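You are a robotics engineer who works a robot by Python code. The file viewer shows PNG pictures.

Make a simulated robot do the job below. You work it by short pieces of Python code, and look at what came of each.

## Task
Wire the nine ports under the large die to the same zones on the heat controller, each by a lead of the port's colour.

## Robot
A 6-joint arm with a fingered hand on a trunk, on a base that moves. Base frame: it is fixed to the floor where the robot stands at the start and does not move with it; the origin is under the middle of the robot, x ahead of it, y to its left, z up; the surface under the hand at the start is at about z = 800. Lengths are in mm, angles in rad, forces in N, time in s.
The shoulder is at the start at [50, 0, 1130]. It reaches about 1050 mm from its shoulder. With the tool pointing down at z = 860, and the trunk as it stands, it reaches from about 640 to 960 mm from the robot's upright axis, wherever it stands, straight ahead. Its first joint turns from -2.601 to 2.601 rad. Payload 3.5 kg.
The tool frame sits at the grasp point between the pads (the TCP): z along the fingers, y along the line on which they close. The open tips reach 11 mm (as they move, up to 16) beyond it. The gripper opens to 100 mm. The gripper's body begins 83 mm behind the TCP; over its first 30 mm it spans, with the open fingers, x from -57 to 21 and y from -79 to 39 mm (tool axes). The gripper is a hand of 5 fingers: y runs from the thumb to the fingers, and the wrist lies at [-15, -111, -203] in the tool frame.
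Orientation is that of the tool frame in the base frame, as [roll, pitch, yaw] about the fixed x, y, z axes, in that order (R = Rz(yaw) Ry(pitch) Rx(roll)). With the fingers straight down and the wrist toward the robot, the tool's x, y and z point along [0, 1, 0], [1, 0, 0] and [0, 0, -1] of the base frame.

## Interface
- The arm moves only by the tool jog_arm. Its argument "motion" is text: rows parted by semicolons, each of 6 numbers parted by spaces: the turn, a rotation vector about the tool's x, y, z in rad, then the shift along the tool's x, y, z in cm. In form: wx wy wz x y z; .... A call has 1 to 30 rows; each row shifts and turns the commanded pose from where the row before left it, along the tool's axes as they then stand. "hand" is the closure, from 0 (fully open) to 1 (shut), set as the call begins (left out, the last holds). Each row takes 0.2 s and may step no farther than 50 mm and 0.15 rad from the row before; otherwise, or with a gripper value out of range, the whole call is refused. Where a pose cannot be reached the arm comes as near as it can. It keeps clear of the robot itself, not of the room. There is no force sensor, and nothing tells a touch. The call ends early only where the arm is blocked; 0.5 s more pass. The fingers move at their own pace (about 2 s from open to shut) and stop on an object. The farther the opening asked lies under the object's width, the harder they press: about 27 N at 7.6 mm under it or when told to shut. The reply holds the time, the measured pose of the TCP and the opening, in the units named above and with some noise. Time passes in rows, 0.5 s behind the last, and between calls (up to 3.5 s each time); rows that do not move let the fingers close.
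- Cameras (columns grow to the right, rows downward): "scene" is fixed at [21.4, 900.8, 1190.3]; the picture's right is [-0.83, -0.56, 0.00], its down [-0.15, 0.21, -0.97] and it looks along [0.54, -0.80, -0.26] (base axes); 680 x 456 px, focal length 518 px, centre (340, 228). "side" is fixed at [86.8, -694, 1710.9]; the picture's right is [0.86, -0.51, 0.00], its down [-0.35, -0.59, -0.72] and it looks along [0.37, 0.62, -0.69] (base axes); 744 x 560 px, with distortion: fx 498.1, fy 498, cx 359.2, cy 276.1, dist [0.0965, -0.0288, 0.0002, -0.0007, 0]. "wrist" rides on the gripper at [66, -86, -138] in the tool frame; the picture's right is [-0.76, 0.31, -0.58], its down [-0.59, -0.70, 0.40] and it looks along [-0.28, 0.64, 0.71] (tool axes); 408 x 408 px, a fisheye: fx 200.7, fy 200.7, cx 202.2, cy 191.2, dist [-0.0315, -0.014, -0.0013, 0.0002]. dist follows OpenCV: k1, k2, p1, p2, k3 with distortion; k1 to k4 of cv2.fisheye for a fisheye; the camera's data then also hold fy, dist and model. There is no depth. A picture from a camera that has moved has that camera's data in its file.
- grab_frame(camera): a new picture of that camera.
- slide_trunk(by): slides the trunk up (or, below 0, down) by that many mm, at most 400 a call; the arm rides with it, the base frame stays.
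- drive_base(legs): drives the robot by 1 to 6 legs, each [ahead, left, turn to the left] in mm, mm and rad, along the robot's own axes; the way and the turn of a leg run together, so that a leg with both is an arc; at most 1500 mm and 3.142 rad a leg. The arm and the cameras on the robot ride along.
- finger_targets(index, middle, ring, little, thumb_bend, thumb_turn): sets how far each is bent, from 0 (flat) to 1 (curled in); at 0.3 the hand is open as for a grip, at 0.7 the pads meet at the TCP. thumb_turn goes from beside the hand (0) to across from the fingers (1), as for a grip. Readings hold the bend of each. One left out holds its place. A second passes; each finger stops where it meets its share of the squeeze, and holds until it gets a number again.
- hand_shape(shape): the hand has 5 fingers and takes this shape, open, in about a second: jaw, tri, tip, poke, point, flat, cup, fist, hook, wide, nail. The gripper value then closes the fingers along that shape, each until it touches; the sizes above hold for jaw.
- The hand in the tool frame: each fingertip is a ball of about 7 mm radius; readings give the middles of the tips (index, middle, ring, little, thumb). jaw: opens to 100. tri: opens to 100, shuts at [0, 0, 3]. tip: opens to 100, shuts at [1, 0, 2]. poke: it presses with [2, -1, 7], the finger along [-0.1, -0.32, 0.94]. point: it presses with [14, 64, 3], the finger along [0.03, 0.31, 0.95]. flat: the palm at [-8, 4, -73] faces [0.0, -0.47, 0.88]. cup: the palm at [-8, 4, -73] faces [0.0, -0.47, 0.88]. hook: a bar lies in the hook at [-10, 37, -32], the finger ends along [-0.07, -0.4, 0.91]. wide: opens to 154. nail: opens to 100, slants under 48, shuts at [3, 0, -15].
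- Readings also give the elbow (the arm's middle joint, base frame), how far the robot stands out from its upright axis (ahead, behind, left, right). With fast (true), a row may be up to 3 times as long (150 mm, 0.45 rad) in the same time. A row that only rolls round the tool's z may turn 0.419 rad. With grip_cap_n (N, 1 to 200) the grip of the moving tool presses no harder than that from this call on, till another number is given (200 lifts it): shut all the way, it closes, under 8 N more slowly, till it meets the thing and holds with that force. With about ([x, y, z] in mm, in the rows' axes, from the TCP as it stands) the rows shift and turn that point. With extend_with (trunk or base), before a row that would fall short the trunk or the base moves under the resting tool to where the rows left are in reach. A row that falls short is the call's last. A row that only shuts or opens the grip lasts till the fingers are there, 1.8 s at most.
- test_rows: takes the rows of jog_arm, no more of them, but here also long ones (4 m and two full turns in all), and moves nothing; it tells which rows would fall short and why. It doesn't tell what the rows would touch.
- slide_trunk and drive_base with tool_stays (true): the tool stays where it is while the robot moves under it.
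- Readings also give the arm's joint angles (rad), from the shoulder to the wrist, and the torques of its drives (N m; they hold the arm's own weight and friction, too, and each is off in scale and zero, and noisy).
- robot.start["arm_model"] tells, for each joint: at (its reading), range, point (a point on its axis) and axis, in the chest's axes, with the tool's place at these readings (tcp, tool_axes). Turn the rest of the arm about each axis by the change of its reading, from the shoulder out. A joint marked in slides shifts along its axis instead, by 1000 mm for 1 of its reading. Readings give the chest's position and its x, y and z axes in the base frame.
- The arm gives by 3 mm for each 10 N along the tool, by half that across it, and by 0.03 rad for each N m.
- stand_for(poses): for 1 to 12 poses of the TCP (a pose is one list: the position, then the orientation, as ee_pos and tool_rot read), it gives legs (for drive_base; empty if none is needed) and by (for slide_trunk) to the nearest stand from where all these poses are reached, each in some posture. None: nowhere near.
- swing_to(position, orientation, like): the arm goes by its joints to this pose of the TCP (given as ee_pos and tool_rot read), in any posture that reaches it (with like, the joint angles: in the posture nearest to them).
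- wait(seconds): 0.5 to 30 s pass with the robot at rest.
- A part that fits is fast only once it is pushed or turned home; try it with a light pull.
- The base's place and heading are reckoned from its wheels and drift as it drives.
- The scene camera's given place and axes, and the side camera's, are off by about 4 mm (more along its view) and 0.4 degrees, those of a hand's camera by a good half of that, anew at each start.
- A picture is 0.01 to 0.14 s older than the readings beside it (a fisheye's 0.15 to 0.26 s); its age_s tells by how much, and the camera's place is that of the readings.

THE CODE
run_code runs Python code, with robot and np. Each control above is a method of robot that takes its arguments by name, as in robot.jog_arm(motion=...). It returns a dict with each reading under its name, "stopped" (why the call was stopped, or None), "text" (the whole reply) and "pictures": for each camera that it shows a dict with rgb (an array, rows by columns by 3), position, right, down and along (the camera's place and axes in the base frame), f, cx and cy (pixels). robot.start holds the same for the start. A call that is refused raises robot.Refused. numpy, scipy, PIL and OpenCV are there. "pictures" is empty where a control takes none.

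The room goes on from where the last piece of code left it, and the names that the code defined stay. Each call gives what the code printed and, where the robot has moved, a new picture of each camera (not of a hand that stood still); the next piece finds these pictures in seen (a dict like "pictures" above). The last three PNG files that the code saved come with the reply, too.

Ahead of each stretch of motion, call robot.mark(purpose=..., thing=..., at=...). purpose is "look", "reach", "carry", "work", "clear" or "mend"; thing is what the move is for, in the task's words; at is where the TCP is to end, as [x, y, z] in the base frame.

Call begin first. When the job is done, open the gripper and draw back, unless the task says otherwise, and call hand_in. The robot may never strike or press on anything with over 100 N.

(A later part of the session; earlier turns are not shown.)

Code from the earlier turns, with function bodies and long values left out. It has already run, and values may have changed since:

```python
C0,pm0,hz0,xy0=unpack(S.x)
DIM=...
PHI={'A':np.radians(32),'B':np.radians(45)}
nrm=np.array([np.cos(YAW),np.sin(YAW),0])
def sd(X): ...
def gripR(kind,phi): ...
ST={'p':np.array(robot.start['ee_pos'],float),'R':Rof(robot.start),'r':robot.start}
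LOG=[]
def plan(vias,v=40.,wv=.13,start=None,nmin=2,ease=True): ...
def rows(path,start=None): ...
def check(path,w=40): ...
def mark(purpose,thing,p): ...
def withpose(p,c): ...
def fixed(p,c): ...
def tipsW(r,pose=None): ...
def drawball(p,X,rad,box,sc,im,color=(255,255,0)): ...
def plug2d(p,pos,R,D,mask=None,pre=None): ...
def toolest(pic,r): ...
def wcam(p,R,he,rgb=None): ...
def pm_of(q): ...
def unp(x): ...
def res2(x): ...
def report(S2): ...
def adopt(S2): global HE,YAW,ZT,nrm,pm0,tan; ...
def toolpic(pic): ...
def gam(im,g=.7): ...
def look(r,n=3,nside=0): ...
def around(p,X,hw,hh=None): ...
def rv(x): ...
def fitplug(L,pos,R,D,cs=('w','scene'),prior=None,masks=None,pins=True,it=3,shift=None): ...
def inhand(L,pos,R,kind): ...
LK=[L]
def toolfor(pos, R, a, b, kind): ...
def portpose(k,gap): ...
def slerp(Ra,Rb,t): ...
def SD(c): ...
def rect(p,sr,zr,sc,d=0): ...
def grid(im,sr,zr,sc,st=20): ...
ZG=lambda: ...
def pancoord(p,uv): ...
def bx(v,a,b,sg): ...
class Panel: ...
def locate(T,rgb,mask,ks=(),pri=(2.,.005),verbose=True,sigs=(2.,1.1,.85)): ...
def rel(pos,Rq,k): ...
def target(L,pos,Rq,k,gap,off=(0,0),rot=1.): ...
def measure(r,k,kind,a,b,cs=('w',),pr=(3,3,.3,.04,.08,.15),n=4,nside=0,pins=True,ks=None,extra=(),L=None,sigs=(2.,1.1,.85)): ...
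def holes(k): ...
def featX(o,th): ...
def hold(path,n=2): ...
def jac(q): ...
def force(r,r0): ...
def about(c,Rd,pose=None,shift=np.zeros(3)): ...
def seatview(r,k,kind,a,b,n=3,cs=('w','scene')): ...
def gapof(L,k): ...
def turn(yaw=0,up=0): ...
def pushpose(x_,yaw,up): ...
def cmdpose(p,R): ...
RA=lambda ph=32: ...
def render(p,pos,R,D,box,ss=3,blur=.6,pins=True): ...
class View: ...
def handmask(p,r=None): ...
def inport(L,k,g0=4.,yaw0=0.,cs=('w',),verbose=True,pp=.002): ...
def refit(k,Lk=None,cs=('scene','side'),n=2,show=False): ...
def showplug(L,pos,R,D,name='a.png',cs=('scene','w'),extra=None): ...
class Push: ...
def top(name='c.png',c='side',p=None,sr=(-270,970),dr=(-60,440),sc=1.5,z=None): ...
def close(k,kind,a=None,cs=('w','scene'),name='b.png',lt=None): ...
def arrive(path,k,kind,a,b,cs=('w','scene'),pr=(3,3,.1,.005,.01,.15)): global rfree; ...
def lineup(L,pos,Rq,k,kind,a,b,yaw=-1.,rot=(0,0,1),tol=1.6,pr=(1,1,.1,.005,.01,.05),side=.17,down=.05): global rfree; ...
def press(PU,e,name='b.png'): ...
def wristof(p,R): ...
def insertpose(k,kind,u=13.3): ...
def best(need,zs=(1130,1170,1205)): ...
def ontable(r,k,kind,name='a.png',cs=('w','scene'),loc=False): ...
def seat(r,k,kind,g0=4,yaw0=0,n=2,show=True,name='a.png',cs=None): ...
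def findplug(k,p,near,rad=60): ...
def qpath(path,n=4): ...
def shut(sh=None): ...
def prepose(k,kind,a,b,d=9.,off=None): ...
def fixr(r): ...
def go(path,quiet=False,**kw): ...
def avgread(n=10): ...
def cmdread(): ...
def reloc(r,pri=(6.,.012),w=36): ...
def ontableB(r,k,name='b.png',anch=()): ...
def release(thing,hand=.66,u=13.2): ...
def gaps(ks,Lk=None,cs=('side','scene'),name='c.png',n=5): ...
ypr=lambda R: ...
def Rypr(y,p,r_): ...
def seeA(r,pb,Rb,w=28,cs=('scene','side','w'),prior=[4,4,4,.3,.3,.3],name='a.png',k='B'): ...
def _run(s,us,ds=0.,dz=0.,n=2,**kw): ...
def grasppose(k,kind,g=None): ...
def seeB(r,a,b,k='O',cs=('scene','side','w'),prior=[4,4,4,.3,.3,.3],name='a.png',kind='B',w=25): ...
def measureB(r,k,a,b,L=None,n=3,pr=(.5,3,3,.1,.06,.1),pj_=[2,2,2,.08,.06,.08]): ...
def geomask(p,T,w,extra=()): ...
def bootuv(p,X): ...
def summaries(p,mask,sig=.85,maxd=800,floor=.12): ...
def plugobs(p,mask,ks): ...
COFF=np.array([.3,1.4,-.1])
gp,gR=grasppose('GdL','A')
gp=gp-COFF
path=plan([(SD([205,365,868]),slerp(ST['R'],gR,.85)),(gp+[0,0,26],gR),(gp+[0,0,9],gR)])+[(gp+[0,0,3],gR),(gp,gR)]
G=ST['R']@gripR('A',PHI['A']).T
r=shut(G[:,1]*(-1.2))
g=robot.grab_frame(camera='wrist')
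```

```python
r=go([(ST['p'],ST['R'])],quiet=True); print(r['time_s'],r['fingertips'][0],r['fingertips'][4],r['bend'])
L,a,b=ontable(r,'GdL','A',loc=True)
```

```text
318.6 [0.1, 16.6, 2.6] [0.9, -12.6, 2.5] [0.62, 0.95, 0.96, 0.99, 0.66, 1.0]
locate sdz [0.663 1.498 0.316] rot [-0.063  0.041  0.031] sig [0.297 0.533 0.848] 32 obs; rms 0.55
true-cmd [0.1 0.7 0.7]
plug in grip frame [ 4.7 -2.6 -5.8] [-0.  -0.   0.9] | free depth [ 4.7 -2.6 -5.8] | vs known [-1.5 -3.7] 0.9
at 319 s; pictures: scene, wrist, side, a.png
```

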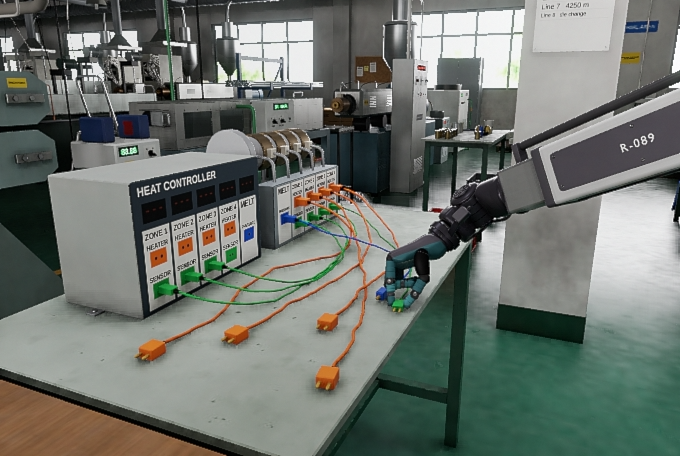

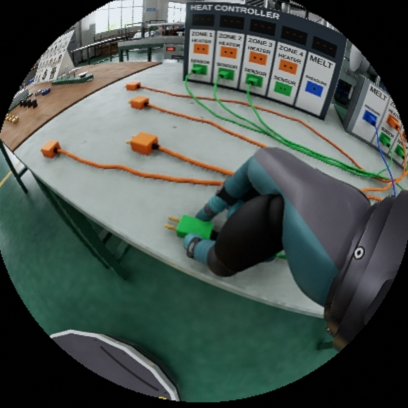

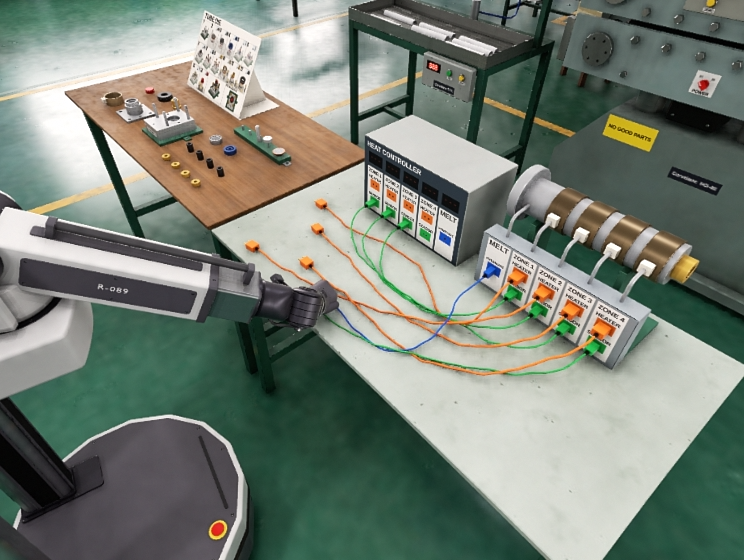

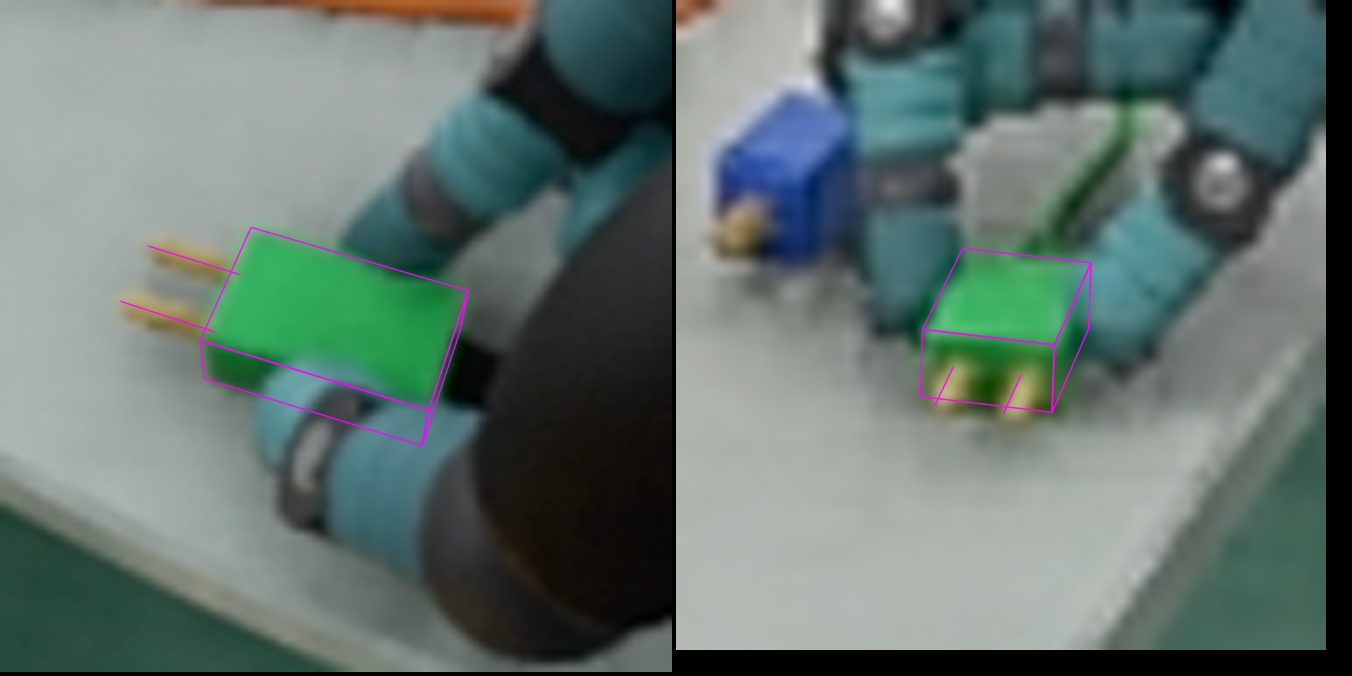

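```python
for Lx in LK:
    if Lx.get('kind')=='A' and 'ab' in Lx: print(Lx['k'],Lx['ab'][0].round(1),np.degrees(Lx['ab'][1]).round(1),(Lx['T'][0]-Lx['cmd'][0]).round(1))
aw=np.array([4.7,-2.6,-5.3]); bw=np.radians([0,0,.9])
pe,Re=prepose('Cg4','A',aw,bw,d=7,off=np.array([1.8,.3,.8]))
p0,R0=ST['p'],ST['R']
path=plan([(p0+[0,0,25]+nrm*2,R0),(SD([200,230,880]),slerp(R0,Re,.62)),(pe-nrm*24+[0,0,2],Re),(pe,Re)])
check(path,w=10); print(qpath(path)); print([sd(p).round(0) for p,_ in path])
```

```text
Cg1 [ 4.6  1.2 -6.2] [-2.2 -2.  -1.4] [ 2.3 -1.3 -0. ]
Cg1 [ 4.2  1.4 -6.3] [-2.8 -2.3 -1.1] [ 0.3 -0.8  1.8]
Cg1 [ 4.3  1.3 -6.4] [-3.4 -2.4 -0.9] [ 1.7 -0.6  1.4]
Cg1 [ 3.6  1.4 -6.2] [-3.6 -2.3 -1.1] [ 0.8 -1.3  0.5]
Cg1 [ 2.6  1.4 -6.3] [-3.9 -1.7 -0.5] [ 0.2 -2.   0.7]
Cg1 [ 0.6  1.1 -6.3] [-4.6 -9.6  7.2] [-3.7 -2.4  1.6]
Cg1 [-1.   0.8 -6.4] [-2.8 -7.2  7.8] [-2.  -3.1  1.9]
Cg1 [ 2.4  1.3 -6.2] [ -2.7 -15.9  10.4] [ 2.2 -1.5  1.1]
Cg1 [ 3.3  1.3 -6.2] [ -2.8 -15.8   9.6] [ 4.6 -1.   0.7]
Cg1 [ 3.9  0.8 -6.3] [ -3.1 -10.2   4.9] [ 5.8 -0.2 -0.1]
Cg1 [-0.1  0.9 -6.3] [-2.4 -7.9 10. ] [-2.  -2.8  1.4]
Cg1 [-2.2  0.7 -6.1] [ -2.  -12.2  14.3] [-4.7 -3.8  1.9]
Cg1 [ 6.   0.9 -3.1] [1.2 0.3 5.4] [ 2.3 -1.6  1.2]
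Cg2 [ 7.2 -1.  -5.5] [ 0.2  0.1 -1.5] [ 1.4 -3.6  0.1]
Cg3 [ 7.6 -1.6 -5.5] [ 0.1 -0.1  1.8] [ 1.8 -3.3  2.5]
Cg3 [ 6.8 -1.2 -5.5] [ 0.2 -0.3  0.8] [ 0.9 -2.4  2.2]
Db0 [ 2.5 -0.6 -0. ] [ 0.5  5.3 -1.6] [2.  0.7 0.7]
17 rows; clearance {'ctl': (32.8, 4, 16), 'table': (20.8, 0, 0)} every row is in reach
[[ 0.38  1.15  0.05  0.94 -1.11 -0.89]
 [ 0.27  1.22  0.03  0.86 -0.72 -0.41]
 [ 0.09  1.25  0.05  0.08 -0.4   0.74]
 [-0.08  1.28  0.15 -0.77 -0.69  1.93]
 [-0.14  1.3   0.28 -0.85 -0.9   2.16]
 [-0.14  1.3   0.28 -0.85 -0.9   2.16]]
[array([183., 386., 831.]), array([185., 369., 855.]), array([187., 352., 863.]), array([189., 335., 869.]), array([191., 318., 873.]), array([193., 301., 875.]), array([195., 283., 878.]), array([197., 265., 879.]), array([199., 244., 880.]), array([201., 221., 880.]), array([202., 199., 876.]), array([204., 176., 871.]), array([205., 150., 865.]), array([206., 118., 857.]), array([207.,  80., 850.]), array([207.,  53., 847.]), array([207.,  42., 846.])]
at 319 s; pictures: scene, wrist, side
```

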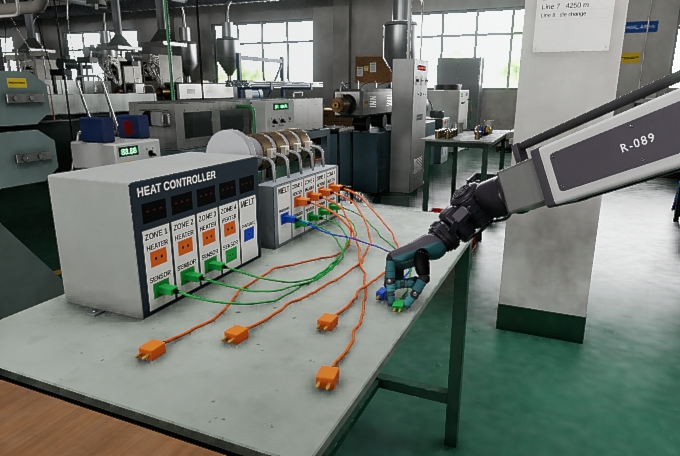

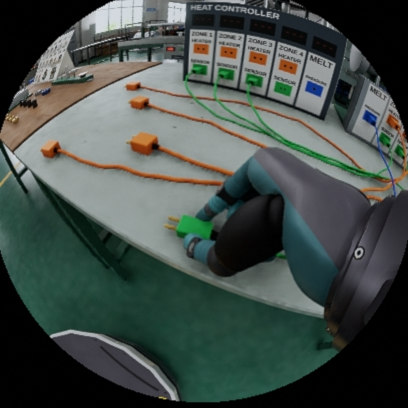

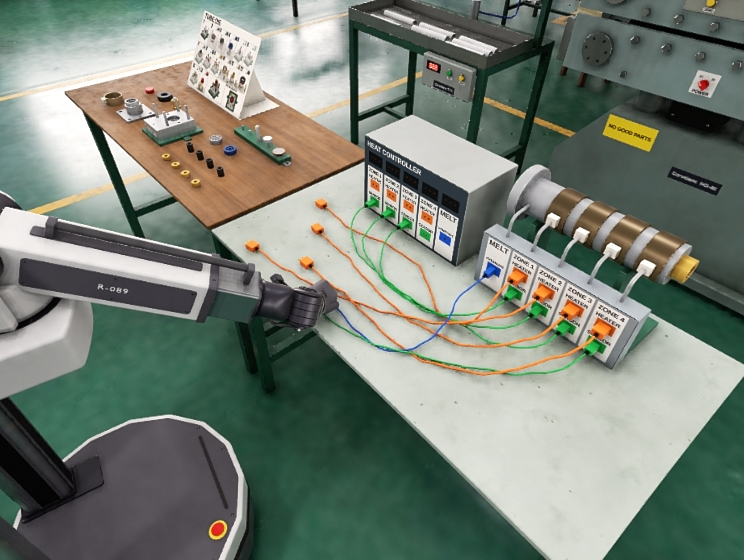

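```python
pe,Re=prepose('Cg4','A',aw,bw,d=7.5,off=np.array([1.8,.3,.8]))
path=plan([(p0+[0,0,25]+nrm*2,R0),(SD([200,230,880]),slerp(R0,Re,.62)),(pe-nrm*24+[0,0,2],Re),(pe-nrm*4,Re)])+[(pe,Re)]
mark('carry','green lead to controller zone 4 port',pe)
r,L,pos,Rq,a,b=arrive(path,'Cg4','A',aw,bw)
```

```text
w 12.8 tips [1.3, 15.4, 2.9] [2.7, -13.1, 3.1] q [-0.133, 1.302, 0.0, 0.278, -0.853, -0.897, 2.159]
locate sdz [ 0.239  0.524 -0.189] rot [ 0.073  0.069 -0.342] sig [0.064 0.055 0.06 ] 28 obs; rms 1.23
in hand [ 4.56 -0.66 -5.31] [ 0.2 -0.2  0.1] sig [0.07 0.12 0.1  0.01 0.01 0.01]
pin tip ds -0.97 d 9.48 dz -0.75; roll/pitch/yaw [ 0.1 -0.2 -0.8]
free: pin tip ds -0.68 d 9.15 dz -1.25; roll/pitch/yaw [ 2.2 -1.8  0.1] [0.12  0.231 0.36  0.015 0.013 0.009]
true-cmd [ 0.066 -0.595 -0.012]
at 323 s; pictures: scene, wrist, side, a.png
```

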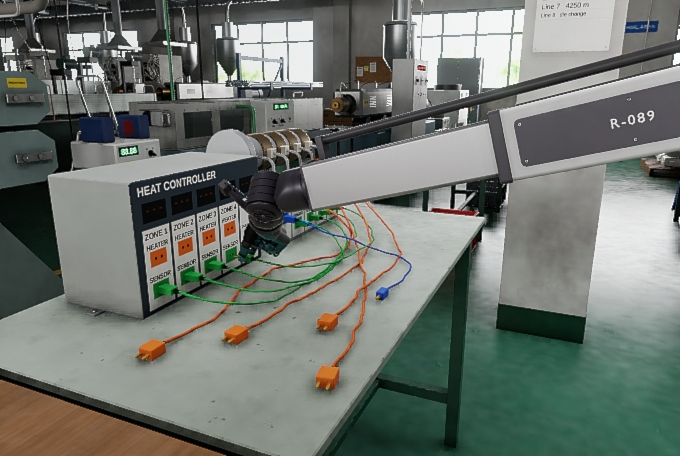

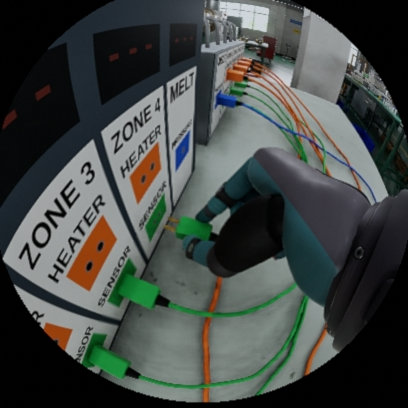

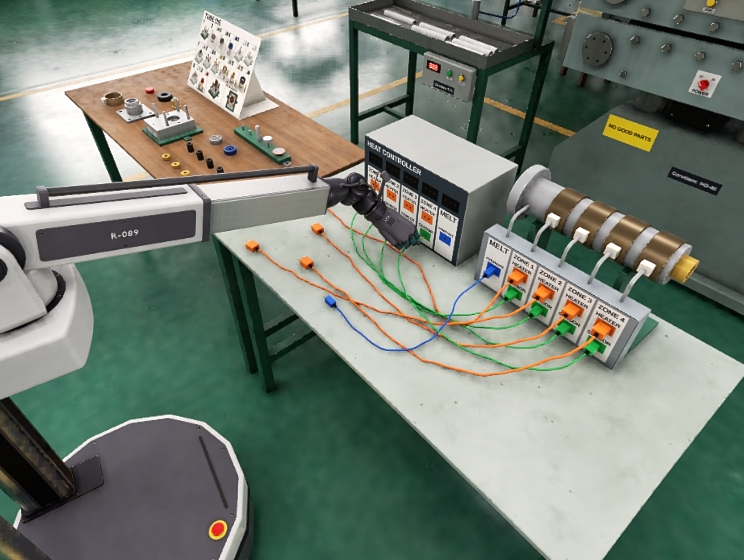

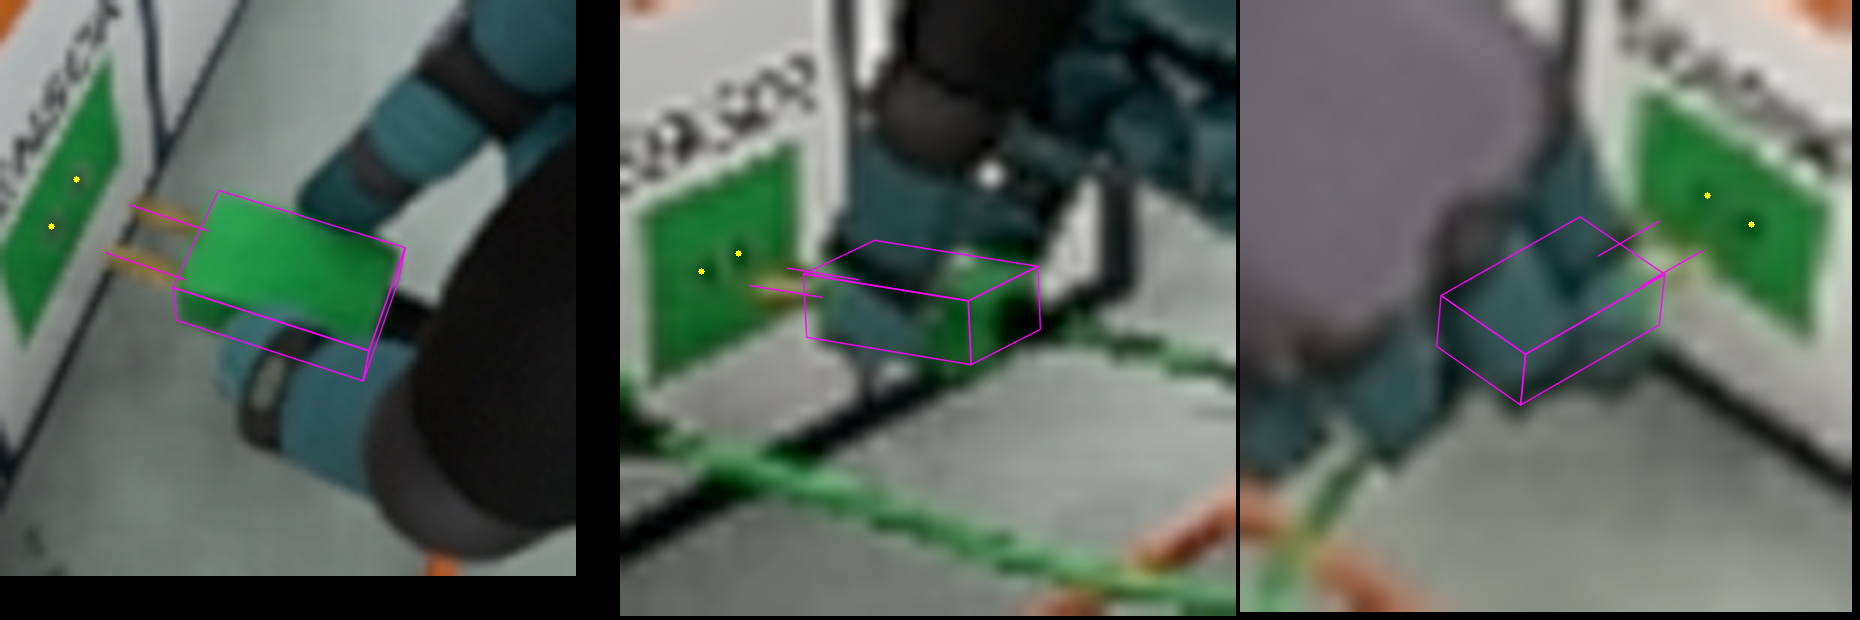

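```python
mark('work','press green plug into controller zone 4 port',pm0['Cg4']-nrm*12+[0,0,5])
PU,L,e,a,b=lineup(L,pos,Rq,'Cg4','A',a,b)
print(e)
if np.hypot(e[0],e[2])<1.6:
    r,L,x,ok=press(PU,e); print(ok)
```

```text
locate sdz [ 0.558 -0.174 -0.56 ] rot [-0.032  0.092 -0.168] sig [0.064 0.056 0.058] 26 obs; rms 1.08
in hand [ 4.53 -0.63 -5.33] [ 0.3 -0.1 -0. ] sig [0.08 0.13 0.1  0.01 0.01 0.01]
pin tip ds -0.87 d 3.56 dz -1.58; roll/pitch/yaw [ 0.2 -0.1 -1.3]
true-cmd [-1.116  0.23  -1.535]
[-0.871  3.555 -1.577]
at 324 s; pictures: scene, wrist, side
```

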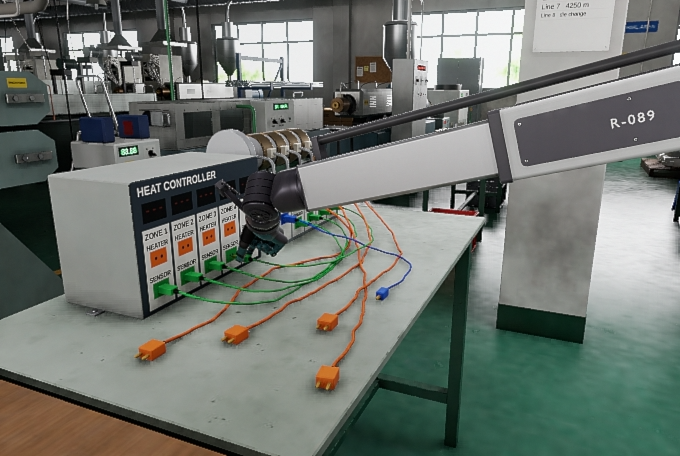

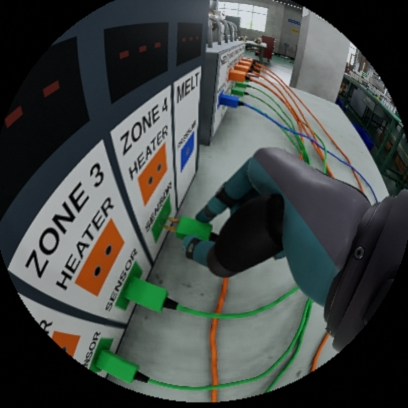

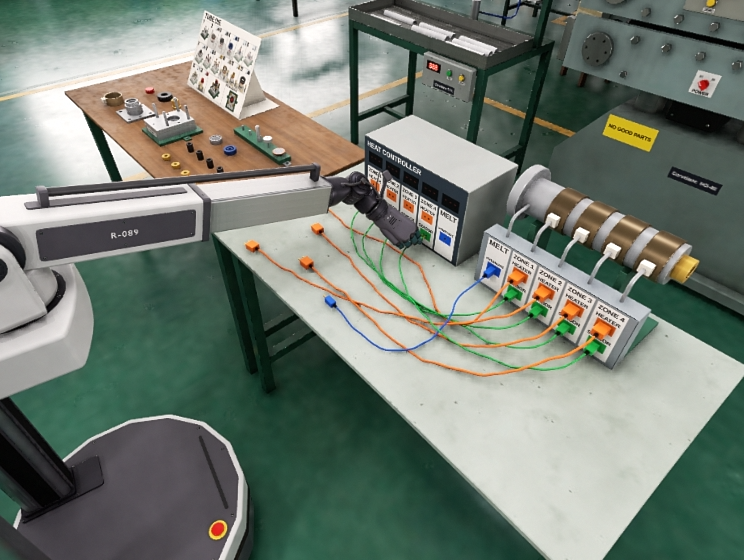

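```python
r,L,x,ok=press(PU,e); print(ok)
```

```text
u 13 F [-1.1  9.7 -1.2] tips [0.2, 15.8, 2.8] [-0.8, -10.7, 2.4]
locate sdz [ 0.734 -0.736  0.713] rot [-0.051  0.063 -0.201] sig [0.056 0.056 0.059] 26 obs; rms 1.14
gap 5.23 yaw 4.0 pitch -0.0 ds -0.08 rms 0.42
in hand [ 1.8 -3.5 -7.2] [ 0.1 -0.2  5.6] true-cmd [-3.  -1.3  0.9] tool sdz [-1.9 21.7  7.2]
u 22 F [-2.  17.9 -0. ] tips [0.2, 15.8, 2.8] [-3.3, -9.5, 1.3]
locate sdz [-0.819  0.829 -0.852] rot [ 0.094  0.085 -0.192] sig [0.065 0.061 0.068] 25 obs; rms 1.31
gap 0.29 yaw 0.7 pitch -0.0 ds 0.06 rms 0.36
in hand [ 0.5 -3.7 -7.3] [ 0.2 -0.2  2.5] true-cmd [-5.5 -2.8  1.4] tool sdz [-3.4 15.5  7.3]
u 10.5 F [ 0.1 -4.8 -1.4] tips [0.2, 15.8, 2.8] [0.1, -10.5, 2.3]
locate sdz [-0.909 -0.685 -0.355] rot [ 0.213  0.13  -0.177] sig [0.064 0.06  0.062] 26 obs; rms 1.31
gap 0.76 yaw -0.7 pitch -0.0 ds 0.02 rms 0.42
in hand [ 2.5 -2.9 -6. ] [0.1 0.1 0.5] true-cmd [ 3.   0.5 -0.4] tool sdz [-3.2 18.   6. ]
True
at 328 s; pictures: scene, wrist, side, b.png, a.png
```

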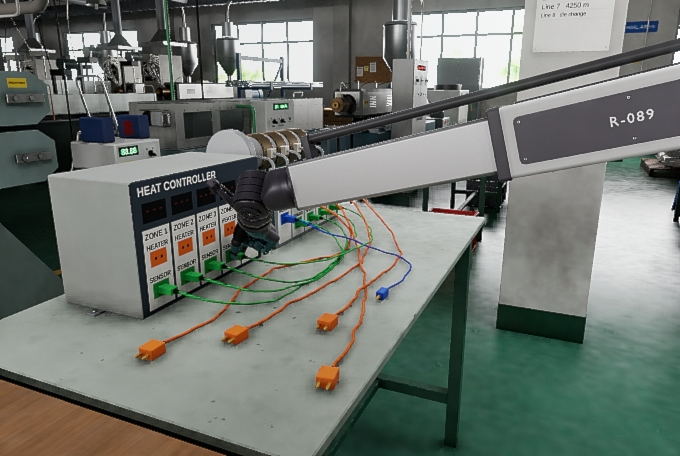

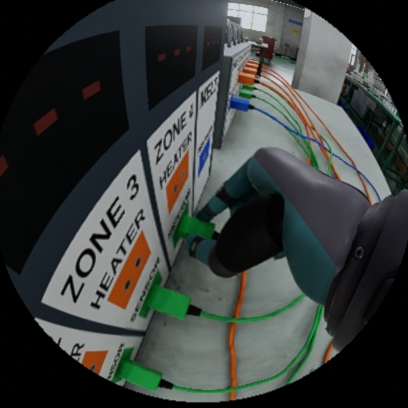

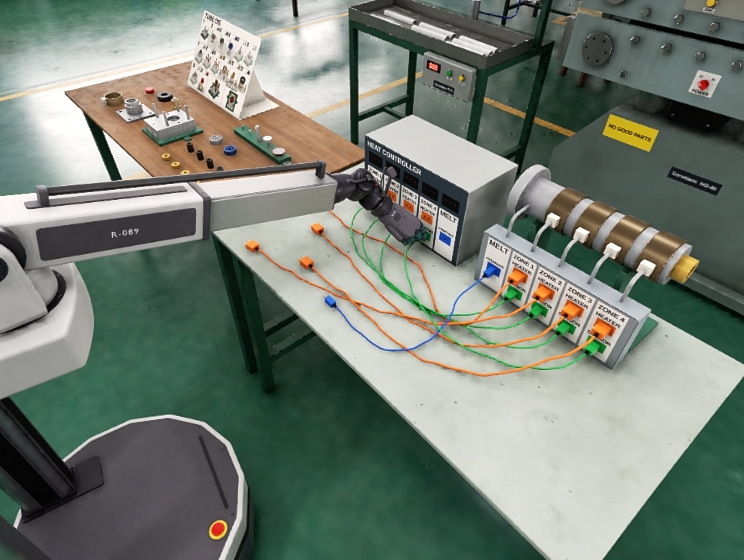

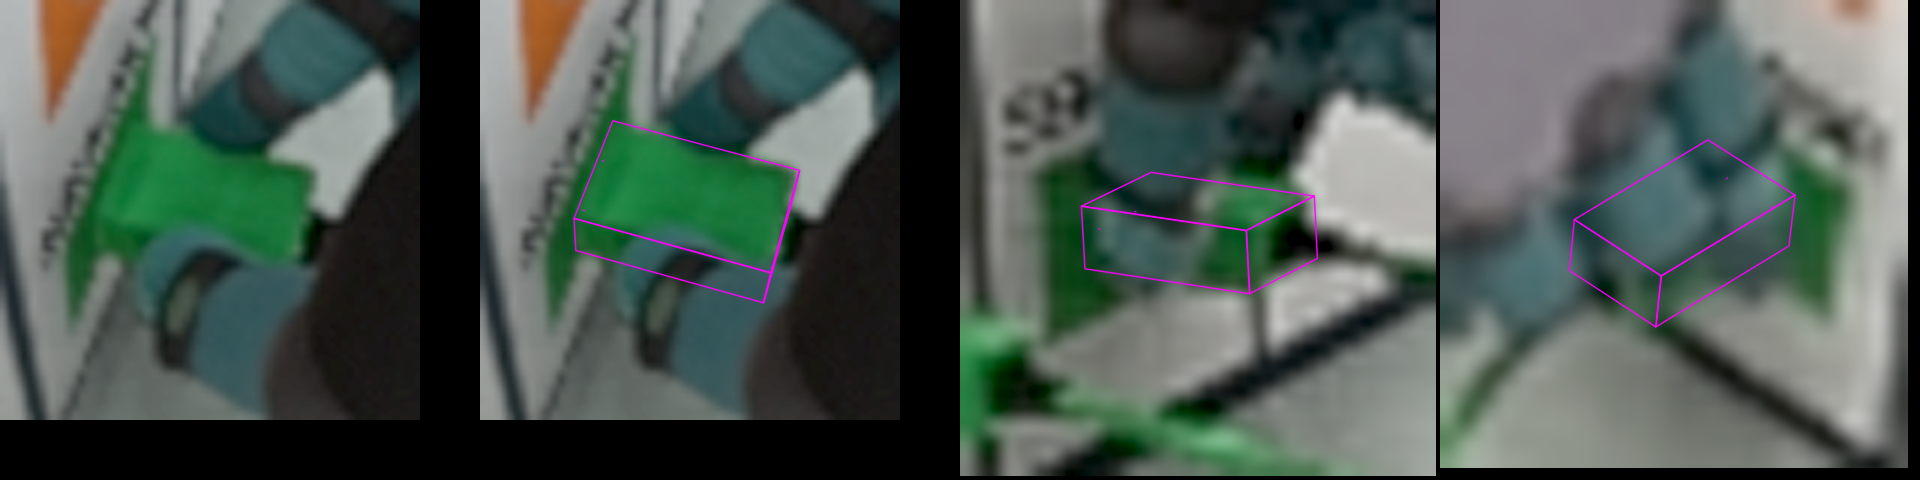

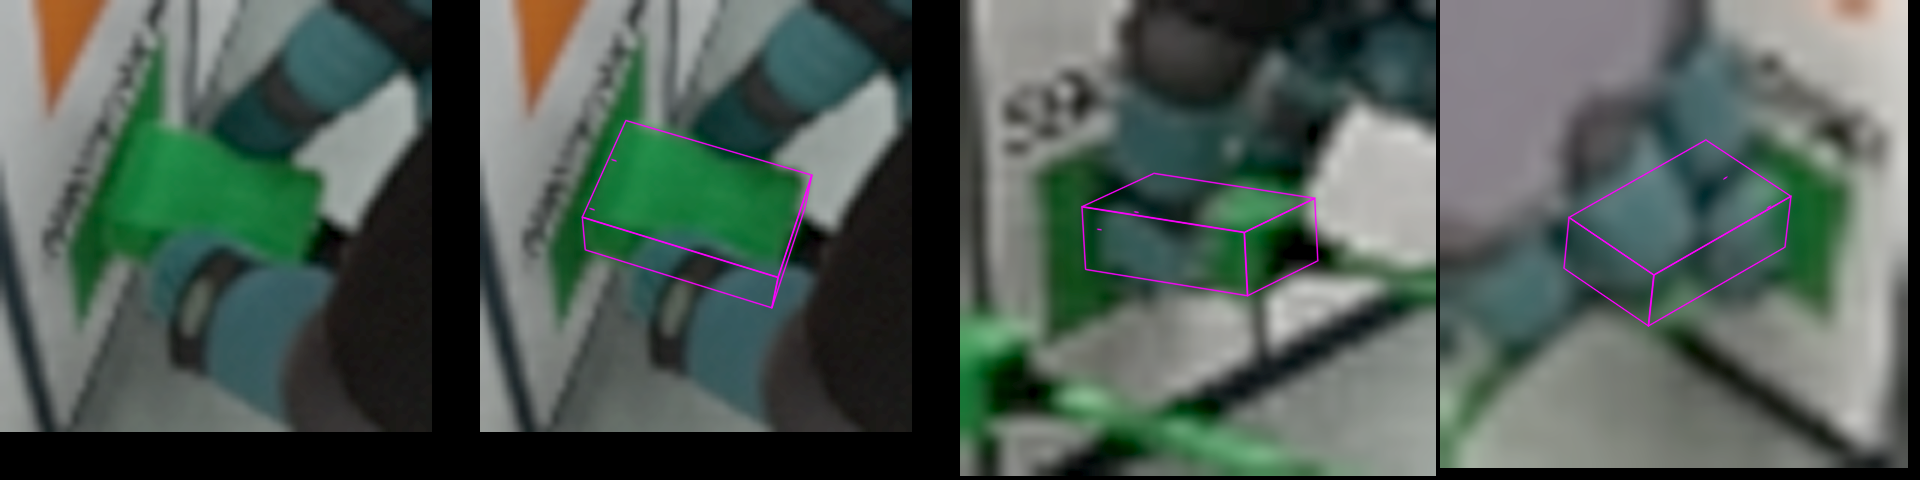

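```python
for i in range(66,81):
    p,R,rr=LOG[i]; print(i,round(rr['time_s']),sd(p).round(1),rr['fingertips'][0],rr['fingertips'][4],(np.array(rr['ee_pos'])-p).round(1))
print(DIM['B'])
Lk=refit('BaL',n=3)
top('c.png',p=Lk['side'],sr=(50,600),dr=(150,440),sc=3)
COFF=np.array([0.,.6,.3])
gp,gR=grasppose('BaL','A'); gp=gp-COFF
u=13.2; st=PU.at(u); c0=sd(st[0])
path=plan([(SD(c0+[3,25,20]),st[1]),(SD([214,200,892]),slerp(st[1],gR,.55)),(gp+[0,0,28],gR),(gp+[0,0,9],gR)],start=st)+[(gp+[0,0,3],gR),(gp,gR)]
print(len(path),[sd(p).round(0) for p,_ in path])
```

```text
66 132 [653.7  22.4 843.7] [1.1, 25.2, 4.5] [0.0, -20.3, 1.9] [ 1.2 -1.3  1.3]
67 136 [755.8 342.3 811.3] [0.0, 23.4, 4.1] [-0.6, -24.4, 3.1] [-1.4 -1.7 -0.7]
68 139 [755.8 342.3 811.3] [1.1, 15.3, 2.5] [-2.4, -10.8, 2.2] [-1.4 -1.6 -1.2]
69 143 [444.3  43.6 873.3] [5.9, -17.3, -8.8] [-6.1, 0.0, 0.5] [-1.3 -0.6  1.1]
70 148 [693.  173.4 823. ] [4.9, -8.6, -3.8] [-7.6, -2.6, 0.4] [ 0.4 -2.2  0.2]
71 176 [474.6  75.9 853.8] [0.0, 23.1, 3.4] [-0.6, -22.7, 3.1] [0.2 4.1 0.7]
72 178 [484.2  78.6 818. ] [0.0, 23.1, 3.4] [1.5, -22.3, 3.0] [0.7 0.8 0.3]
73 180 [485.6  79.5 816.9] [0.6, 15.2, 3.0] [0.0, -11.3, 1.7] [-0.2  1.1 -0.8]
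74 183 [439.9  39.  869.1] [0.8, 14.2, 2.7] [-0.2, -12.3, 1.8] [-0.4 -1.   2. ]
75 185 [438.5  25.8 868.1] [0.8, 14.2, 2.7] [-0.5, -11.2, 1.9] [-1.9 -0.9 -0.7]
76 186 [438.3  20.8 869.2] [0.8, 14.2, 2.7] [-1.4, -9.5, 2.2] [-3.4 -2.2  0.7]
77 187 [437.3  14.8 868.9] [0.8, 15.4, 2.8] [-2.3, -9.3, 1.9] [-4.9 -1.1  0.9]
78 187 [436.9  12.5 868.8] [0.8, 15.4, 2.8] [-2.6, -8.6, 0.8] [-5.2 -1.6  1.5]
79 188 [438.6  22.5 869.3] [0.8, 15.4, 2.8] [-0.1, -10.5, 2.5] [ 2.9 -0.   0.5]
80 190 [438.3  20.6 869.2] [1.2, 24.6, 4.0] [0.5, -21.1, 2.2] [ 0.2 -0.1  0.5]
{'L': np.float64(29.97), 'W': np.float64(15.59), 'H': np.float64(12.68), 'sp': 0, 'pr': np.float64(2.78), 'pl': np.float64(14.08)}
BaL moved [-0.  0.] -0.4 now [214.3 341.1 807.4] 87.2
18 [array([208.,  32., 860.]), array([210.,  67., 874.]), array([211.,  97., 881.]), array([212., 117., 885.]), array([212., 134., 888.]), array([213., 150., 890.]), array([213., 167., 891.]), array([214., 185., 892.]), array([214., 208., 892.]), array([215., 232., 890.]), array([216., 257., 886.]), array([217., 282., 880.]), array([218., 307., 872.]), array([219., 333., 856.]), array([219., 341., 832.]), array([219., 341., 821.]), array([219., 341., 815.]), array([219., 341., 812.])]
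at 328 s; pictures: c.png
```

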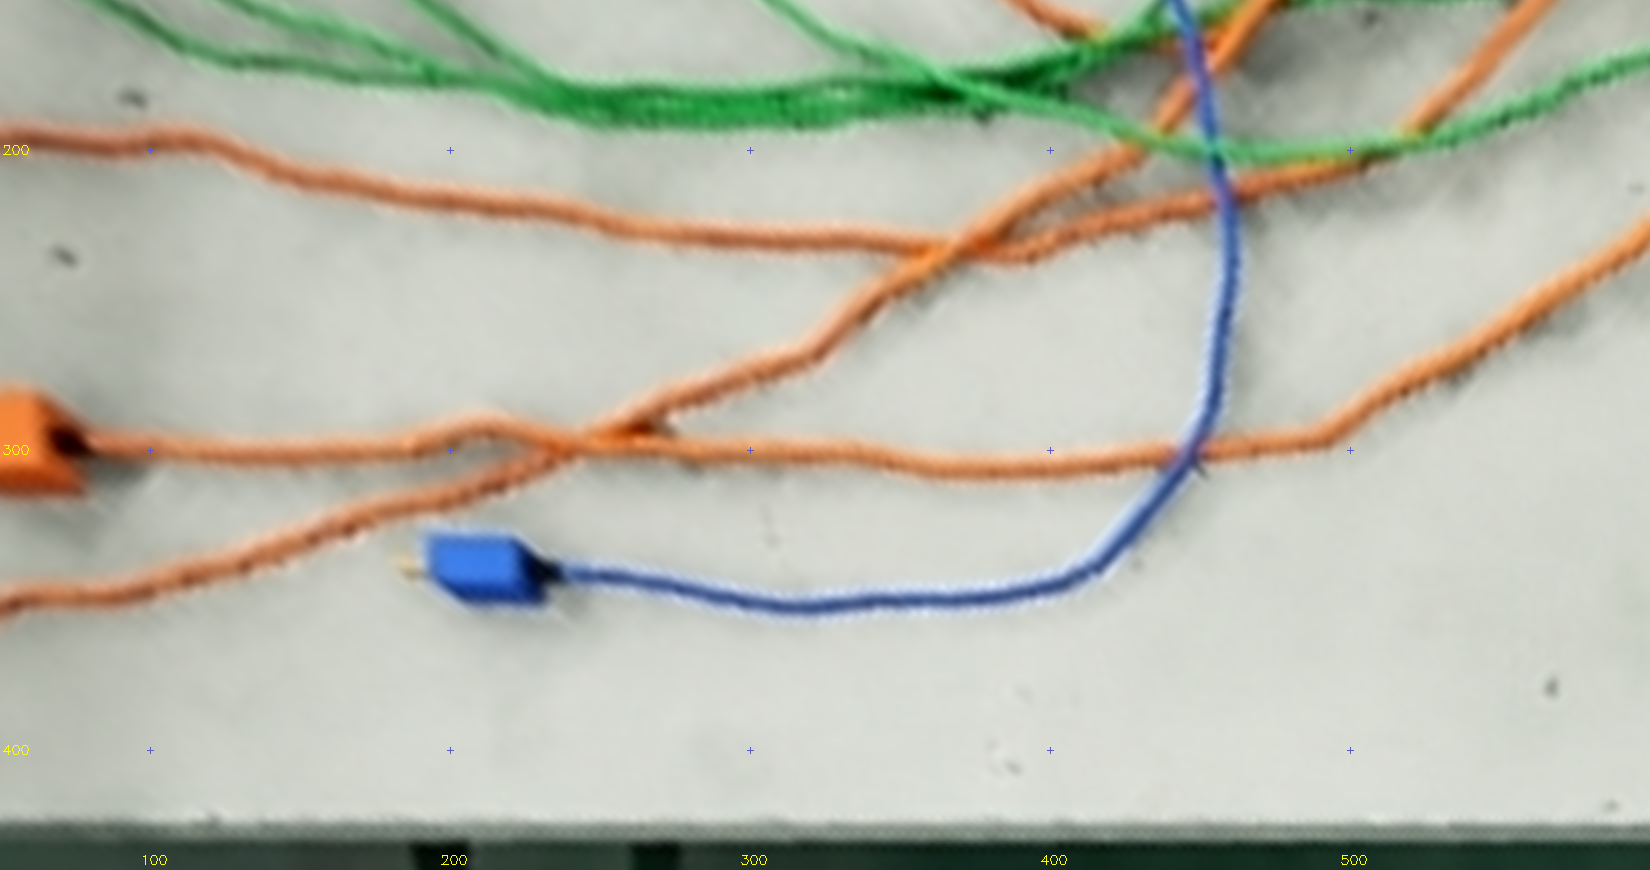

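```python
r=release('green plug in controller zone 4 port',hand=.70,u=u); print(r['fingertips'][0],r['fingertips'][4])
if check(path,w=32):
    mark('reach','blue lead, controller end',gp)
    r=go(hold(path))
    L,a,b=ontable(r,'BaL','A',loc=True)
```

```text
[0.0, 24.1, 4.1] [0.2, -20.6, 2.2]
18 rows; clearance {'ctl': (23.6, 0, 0), 'table': (2.3, 0, 17)} every row is in reach
t 333.1 stopped None ee [np.float64(467.0), np.float64(86.4), np.float64(812.6)] w 27.4 q [0.386, 1.147, 0.0, 0.089, 0.956, -0.986, -0.796] chest [-157.8, 143.5, 1207.1]
  tips [[0.2, 21.6, 4.2], [-7.7, -11.7, -32.9], [-23.8, -17.1, -40.3], [-33.1, -16.9, -49.0], [-0.8, -23.2, 3.3]] bend [0.56, 0.91, 0.94, 0.96, 0.58, 1.0] tau [-0.72, 13.17, 0.91, -9.65, 0.64, -0.32, 0.22]
  meas-cmd [-0.9 -1.   0.5] rot deg [-0.05  0.17 -0.01]
locate sdz [ 0.501  0.823 -0.524] rot [ 0.039  0.169 -0.166] sig [0.248 0.378 0.751] 42 obs; rms 0.74
true-cmd [-0.8 -0.5 -0.1]
plug in grip frame [ 4.5 -1.1 -4.5] [-0.2  0.1  1. ] | free depth [ 4.5 -1.1 -4.5] | vs known [-1.  -0.5] 0.8
at 333 s; pictures: scene, wrist, side, a.png
```

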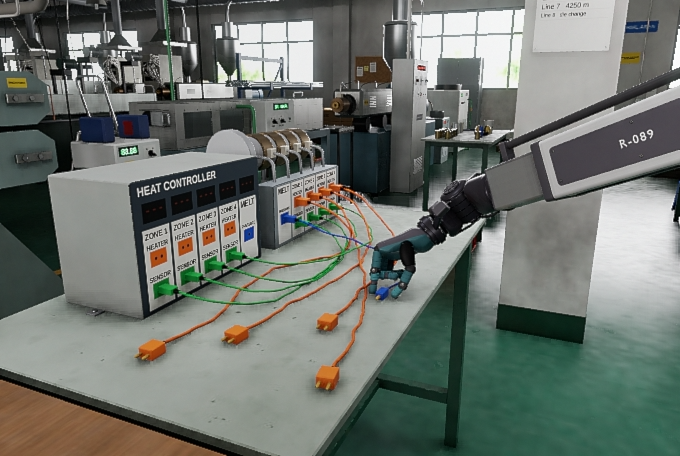

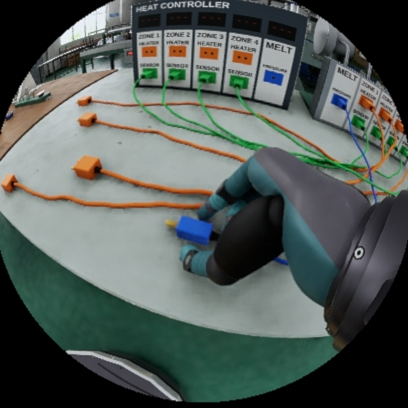

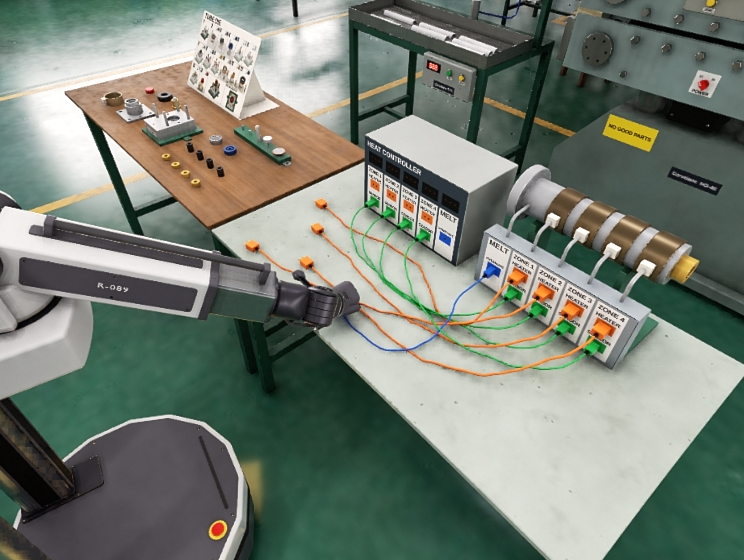

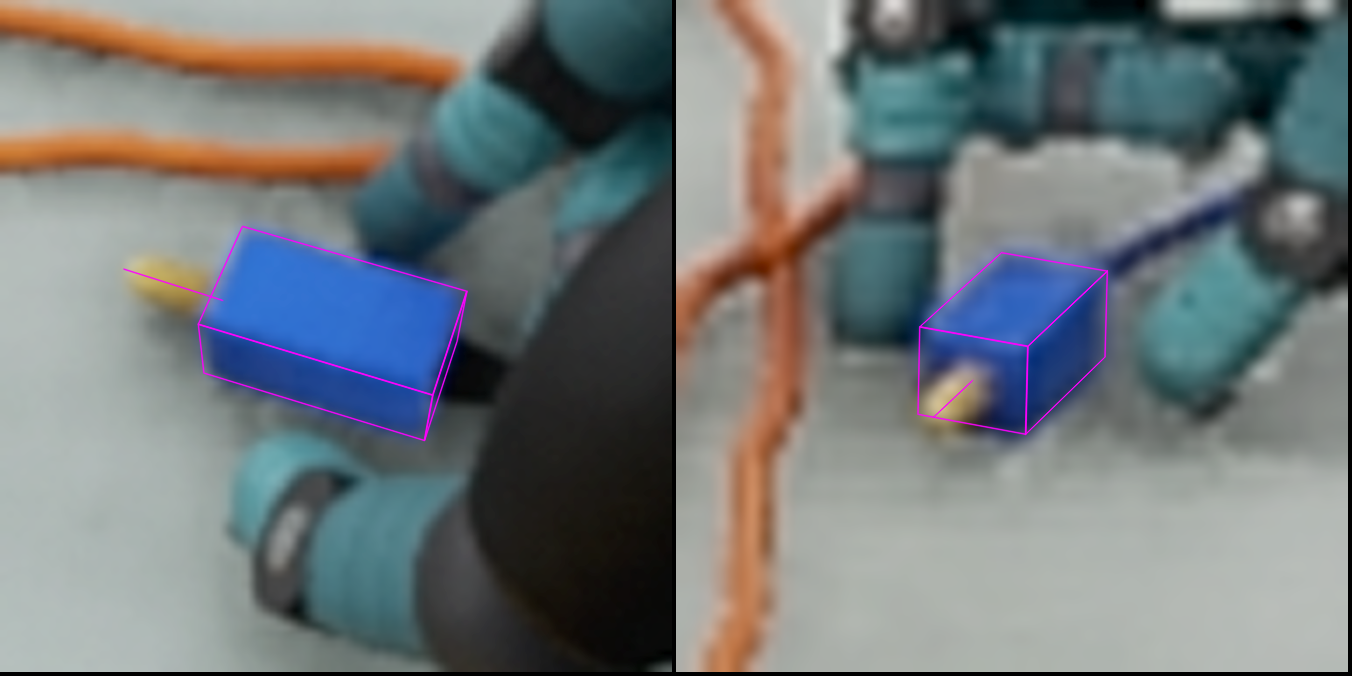

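```python
r=go([(ST['p'],ST['R'])]*2,hand=1.,grip_cap_n=13,quiet=True); print(r['time_s'],r['fingertips'][0],r['fingertips'][4])
L,a,b=ontable(r,'BaL','A',loc=True)
```

```text
334.8 [1.3, 17.2, 3.2] [0.7, -8.4, 2.4]
locate sdz [ 0.338  0.815 -0.865] rot [-0.022  0.199 -0.177] sig [0.254 0.378 0.767] 42 obs; rms 0.73
true-cmd [-0.8 -0.2 -0.7]
plug in grip frame [ 4.1 -4.9 -4. ] [-0.2  0.   1. ] | free depth [ 4.1 -4.9 -4. ] | vs known [-1.1 -4.3] 0.8
at 335 s; pictures: scene, wrist, side, a.png
```

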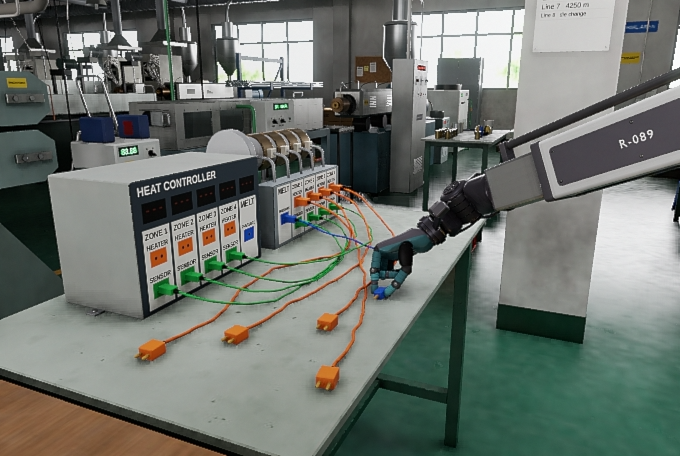

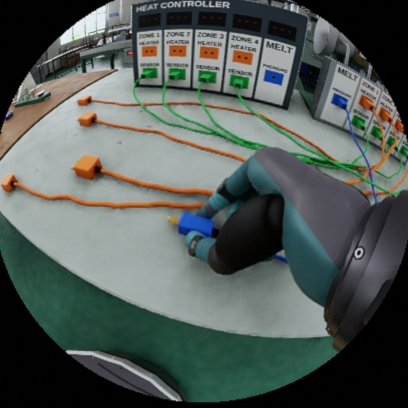

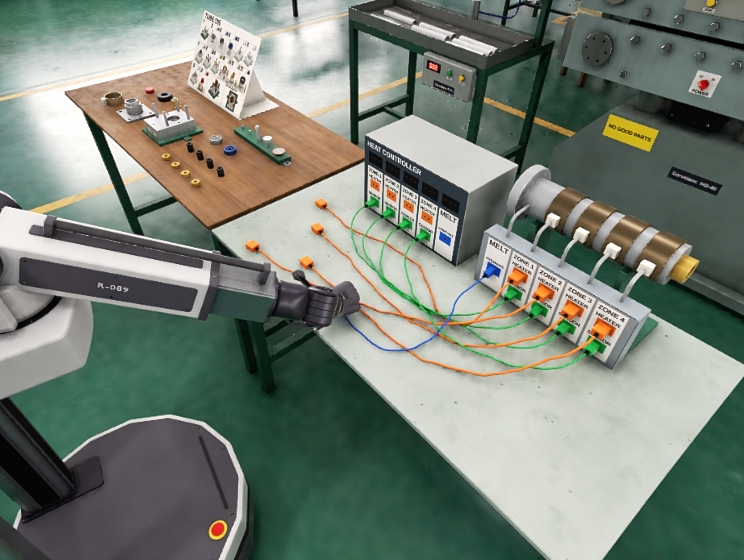

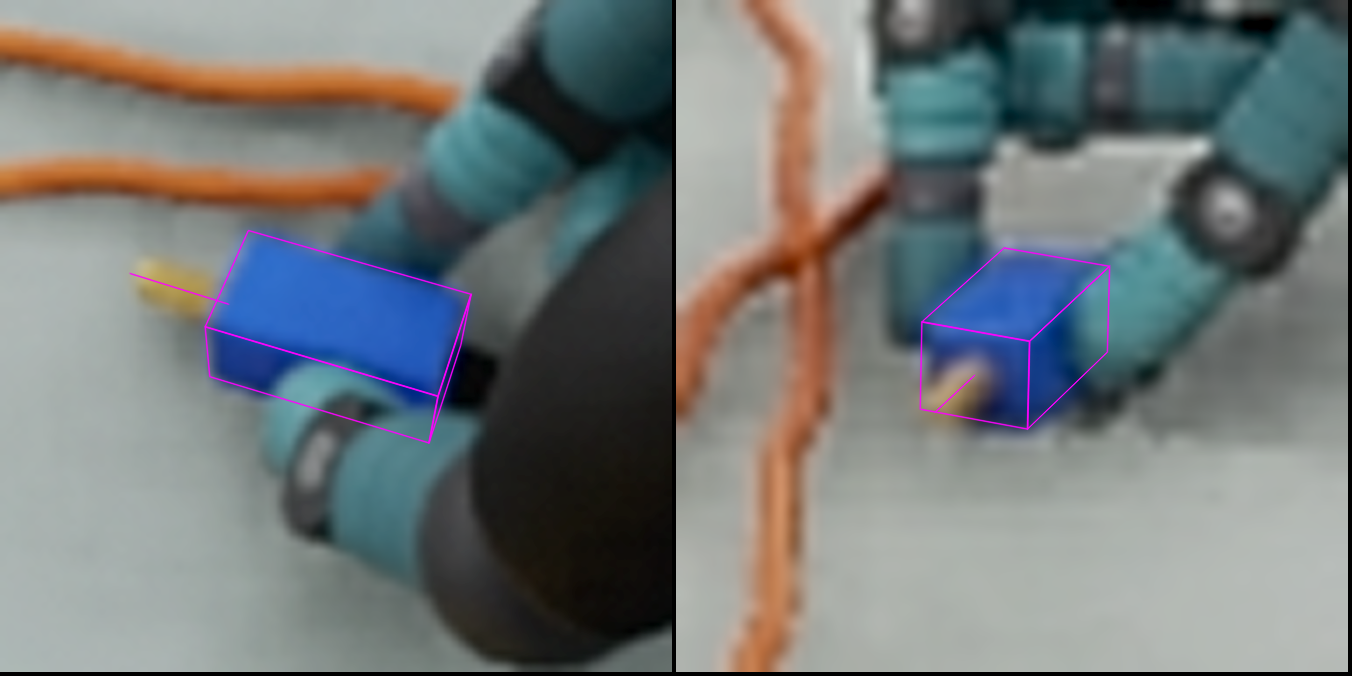

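```python
aw=np.array([4.1,-4.2,-4.0]); bw=np.radians([0,0,.5])
pe,Re=prepose('Cb0','A',aw,bw,d=7,off=np.array([0.3,-.2,-.5]))
p0,R0=ST['p'],ST['R']
path=plan([(p0+[0,0,25]+nrm*2,R0),(SD([255,215,888]),slerp(R0,Re,.62)),(pe-nrm*24+[0,0,2],Re),(pe-nrm*4,Re)])+[(pe,Re)]
if check(path,w=8):
    mark('carry','blue lead to controller melt pressure port',pe)
    r,L,pos,Rq,a,b=arrive(path,'Cb0','A',aw,bw,pr=(3,3,.5,.03,.1,.15))
```

```text
17 rows; clearance {'ctl': (31.5, 4, 16), 'table': (21.1, 0, 0)} every row is in reach
w 20.9 tips [1.3, 17.2, 3.2] [1.7, -9.7, 2.8] q [-0.04, 1.34, 0.0, 0.278, -0.796, -0.857, 2.042]
locate sdz [-0.682 -0.494  0.863] rot [-0.065  0.061 -0.239] sig [0.065 0.055 0.081] 25 obs; rms 1.07
in hand [ 4.41 -4.17 -4.39] [ 6.9 -2.2 -0.5] sig [0.1  0.21 0.32 0.01 0.01 0.01]
pin tip ds -1.00 d 8.13 dz 0.68; roll/pitch/yaw [ 7.  -2.2 -1.3]
free: pin tip ds -0.95 d 8.18 dz 0.60; roll/pitch/yaw [ 7.2 -1.9 -1.5] [0.085 0.204 0.248 0.01  0.009 0.007]
true-cmd [-1.365  1.239 -0.497]
at 339 s; pictures: scene, wrist, side, a.png
```

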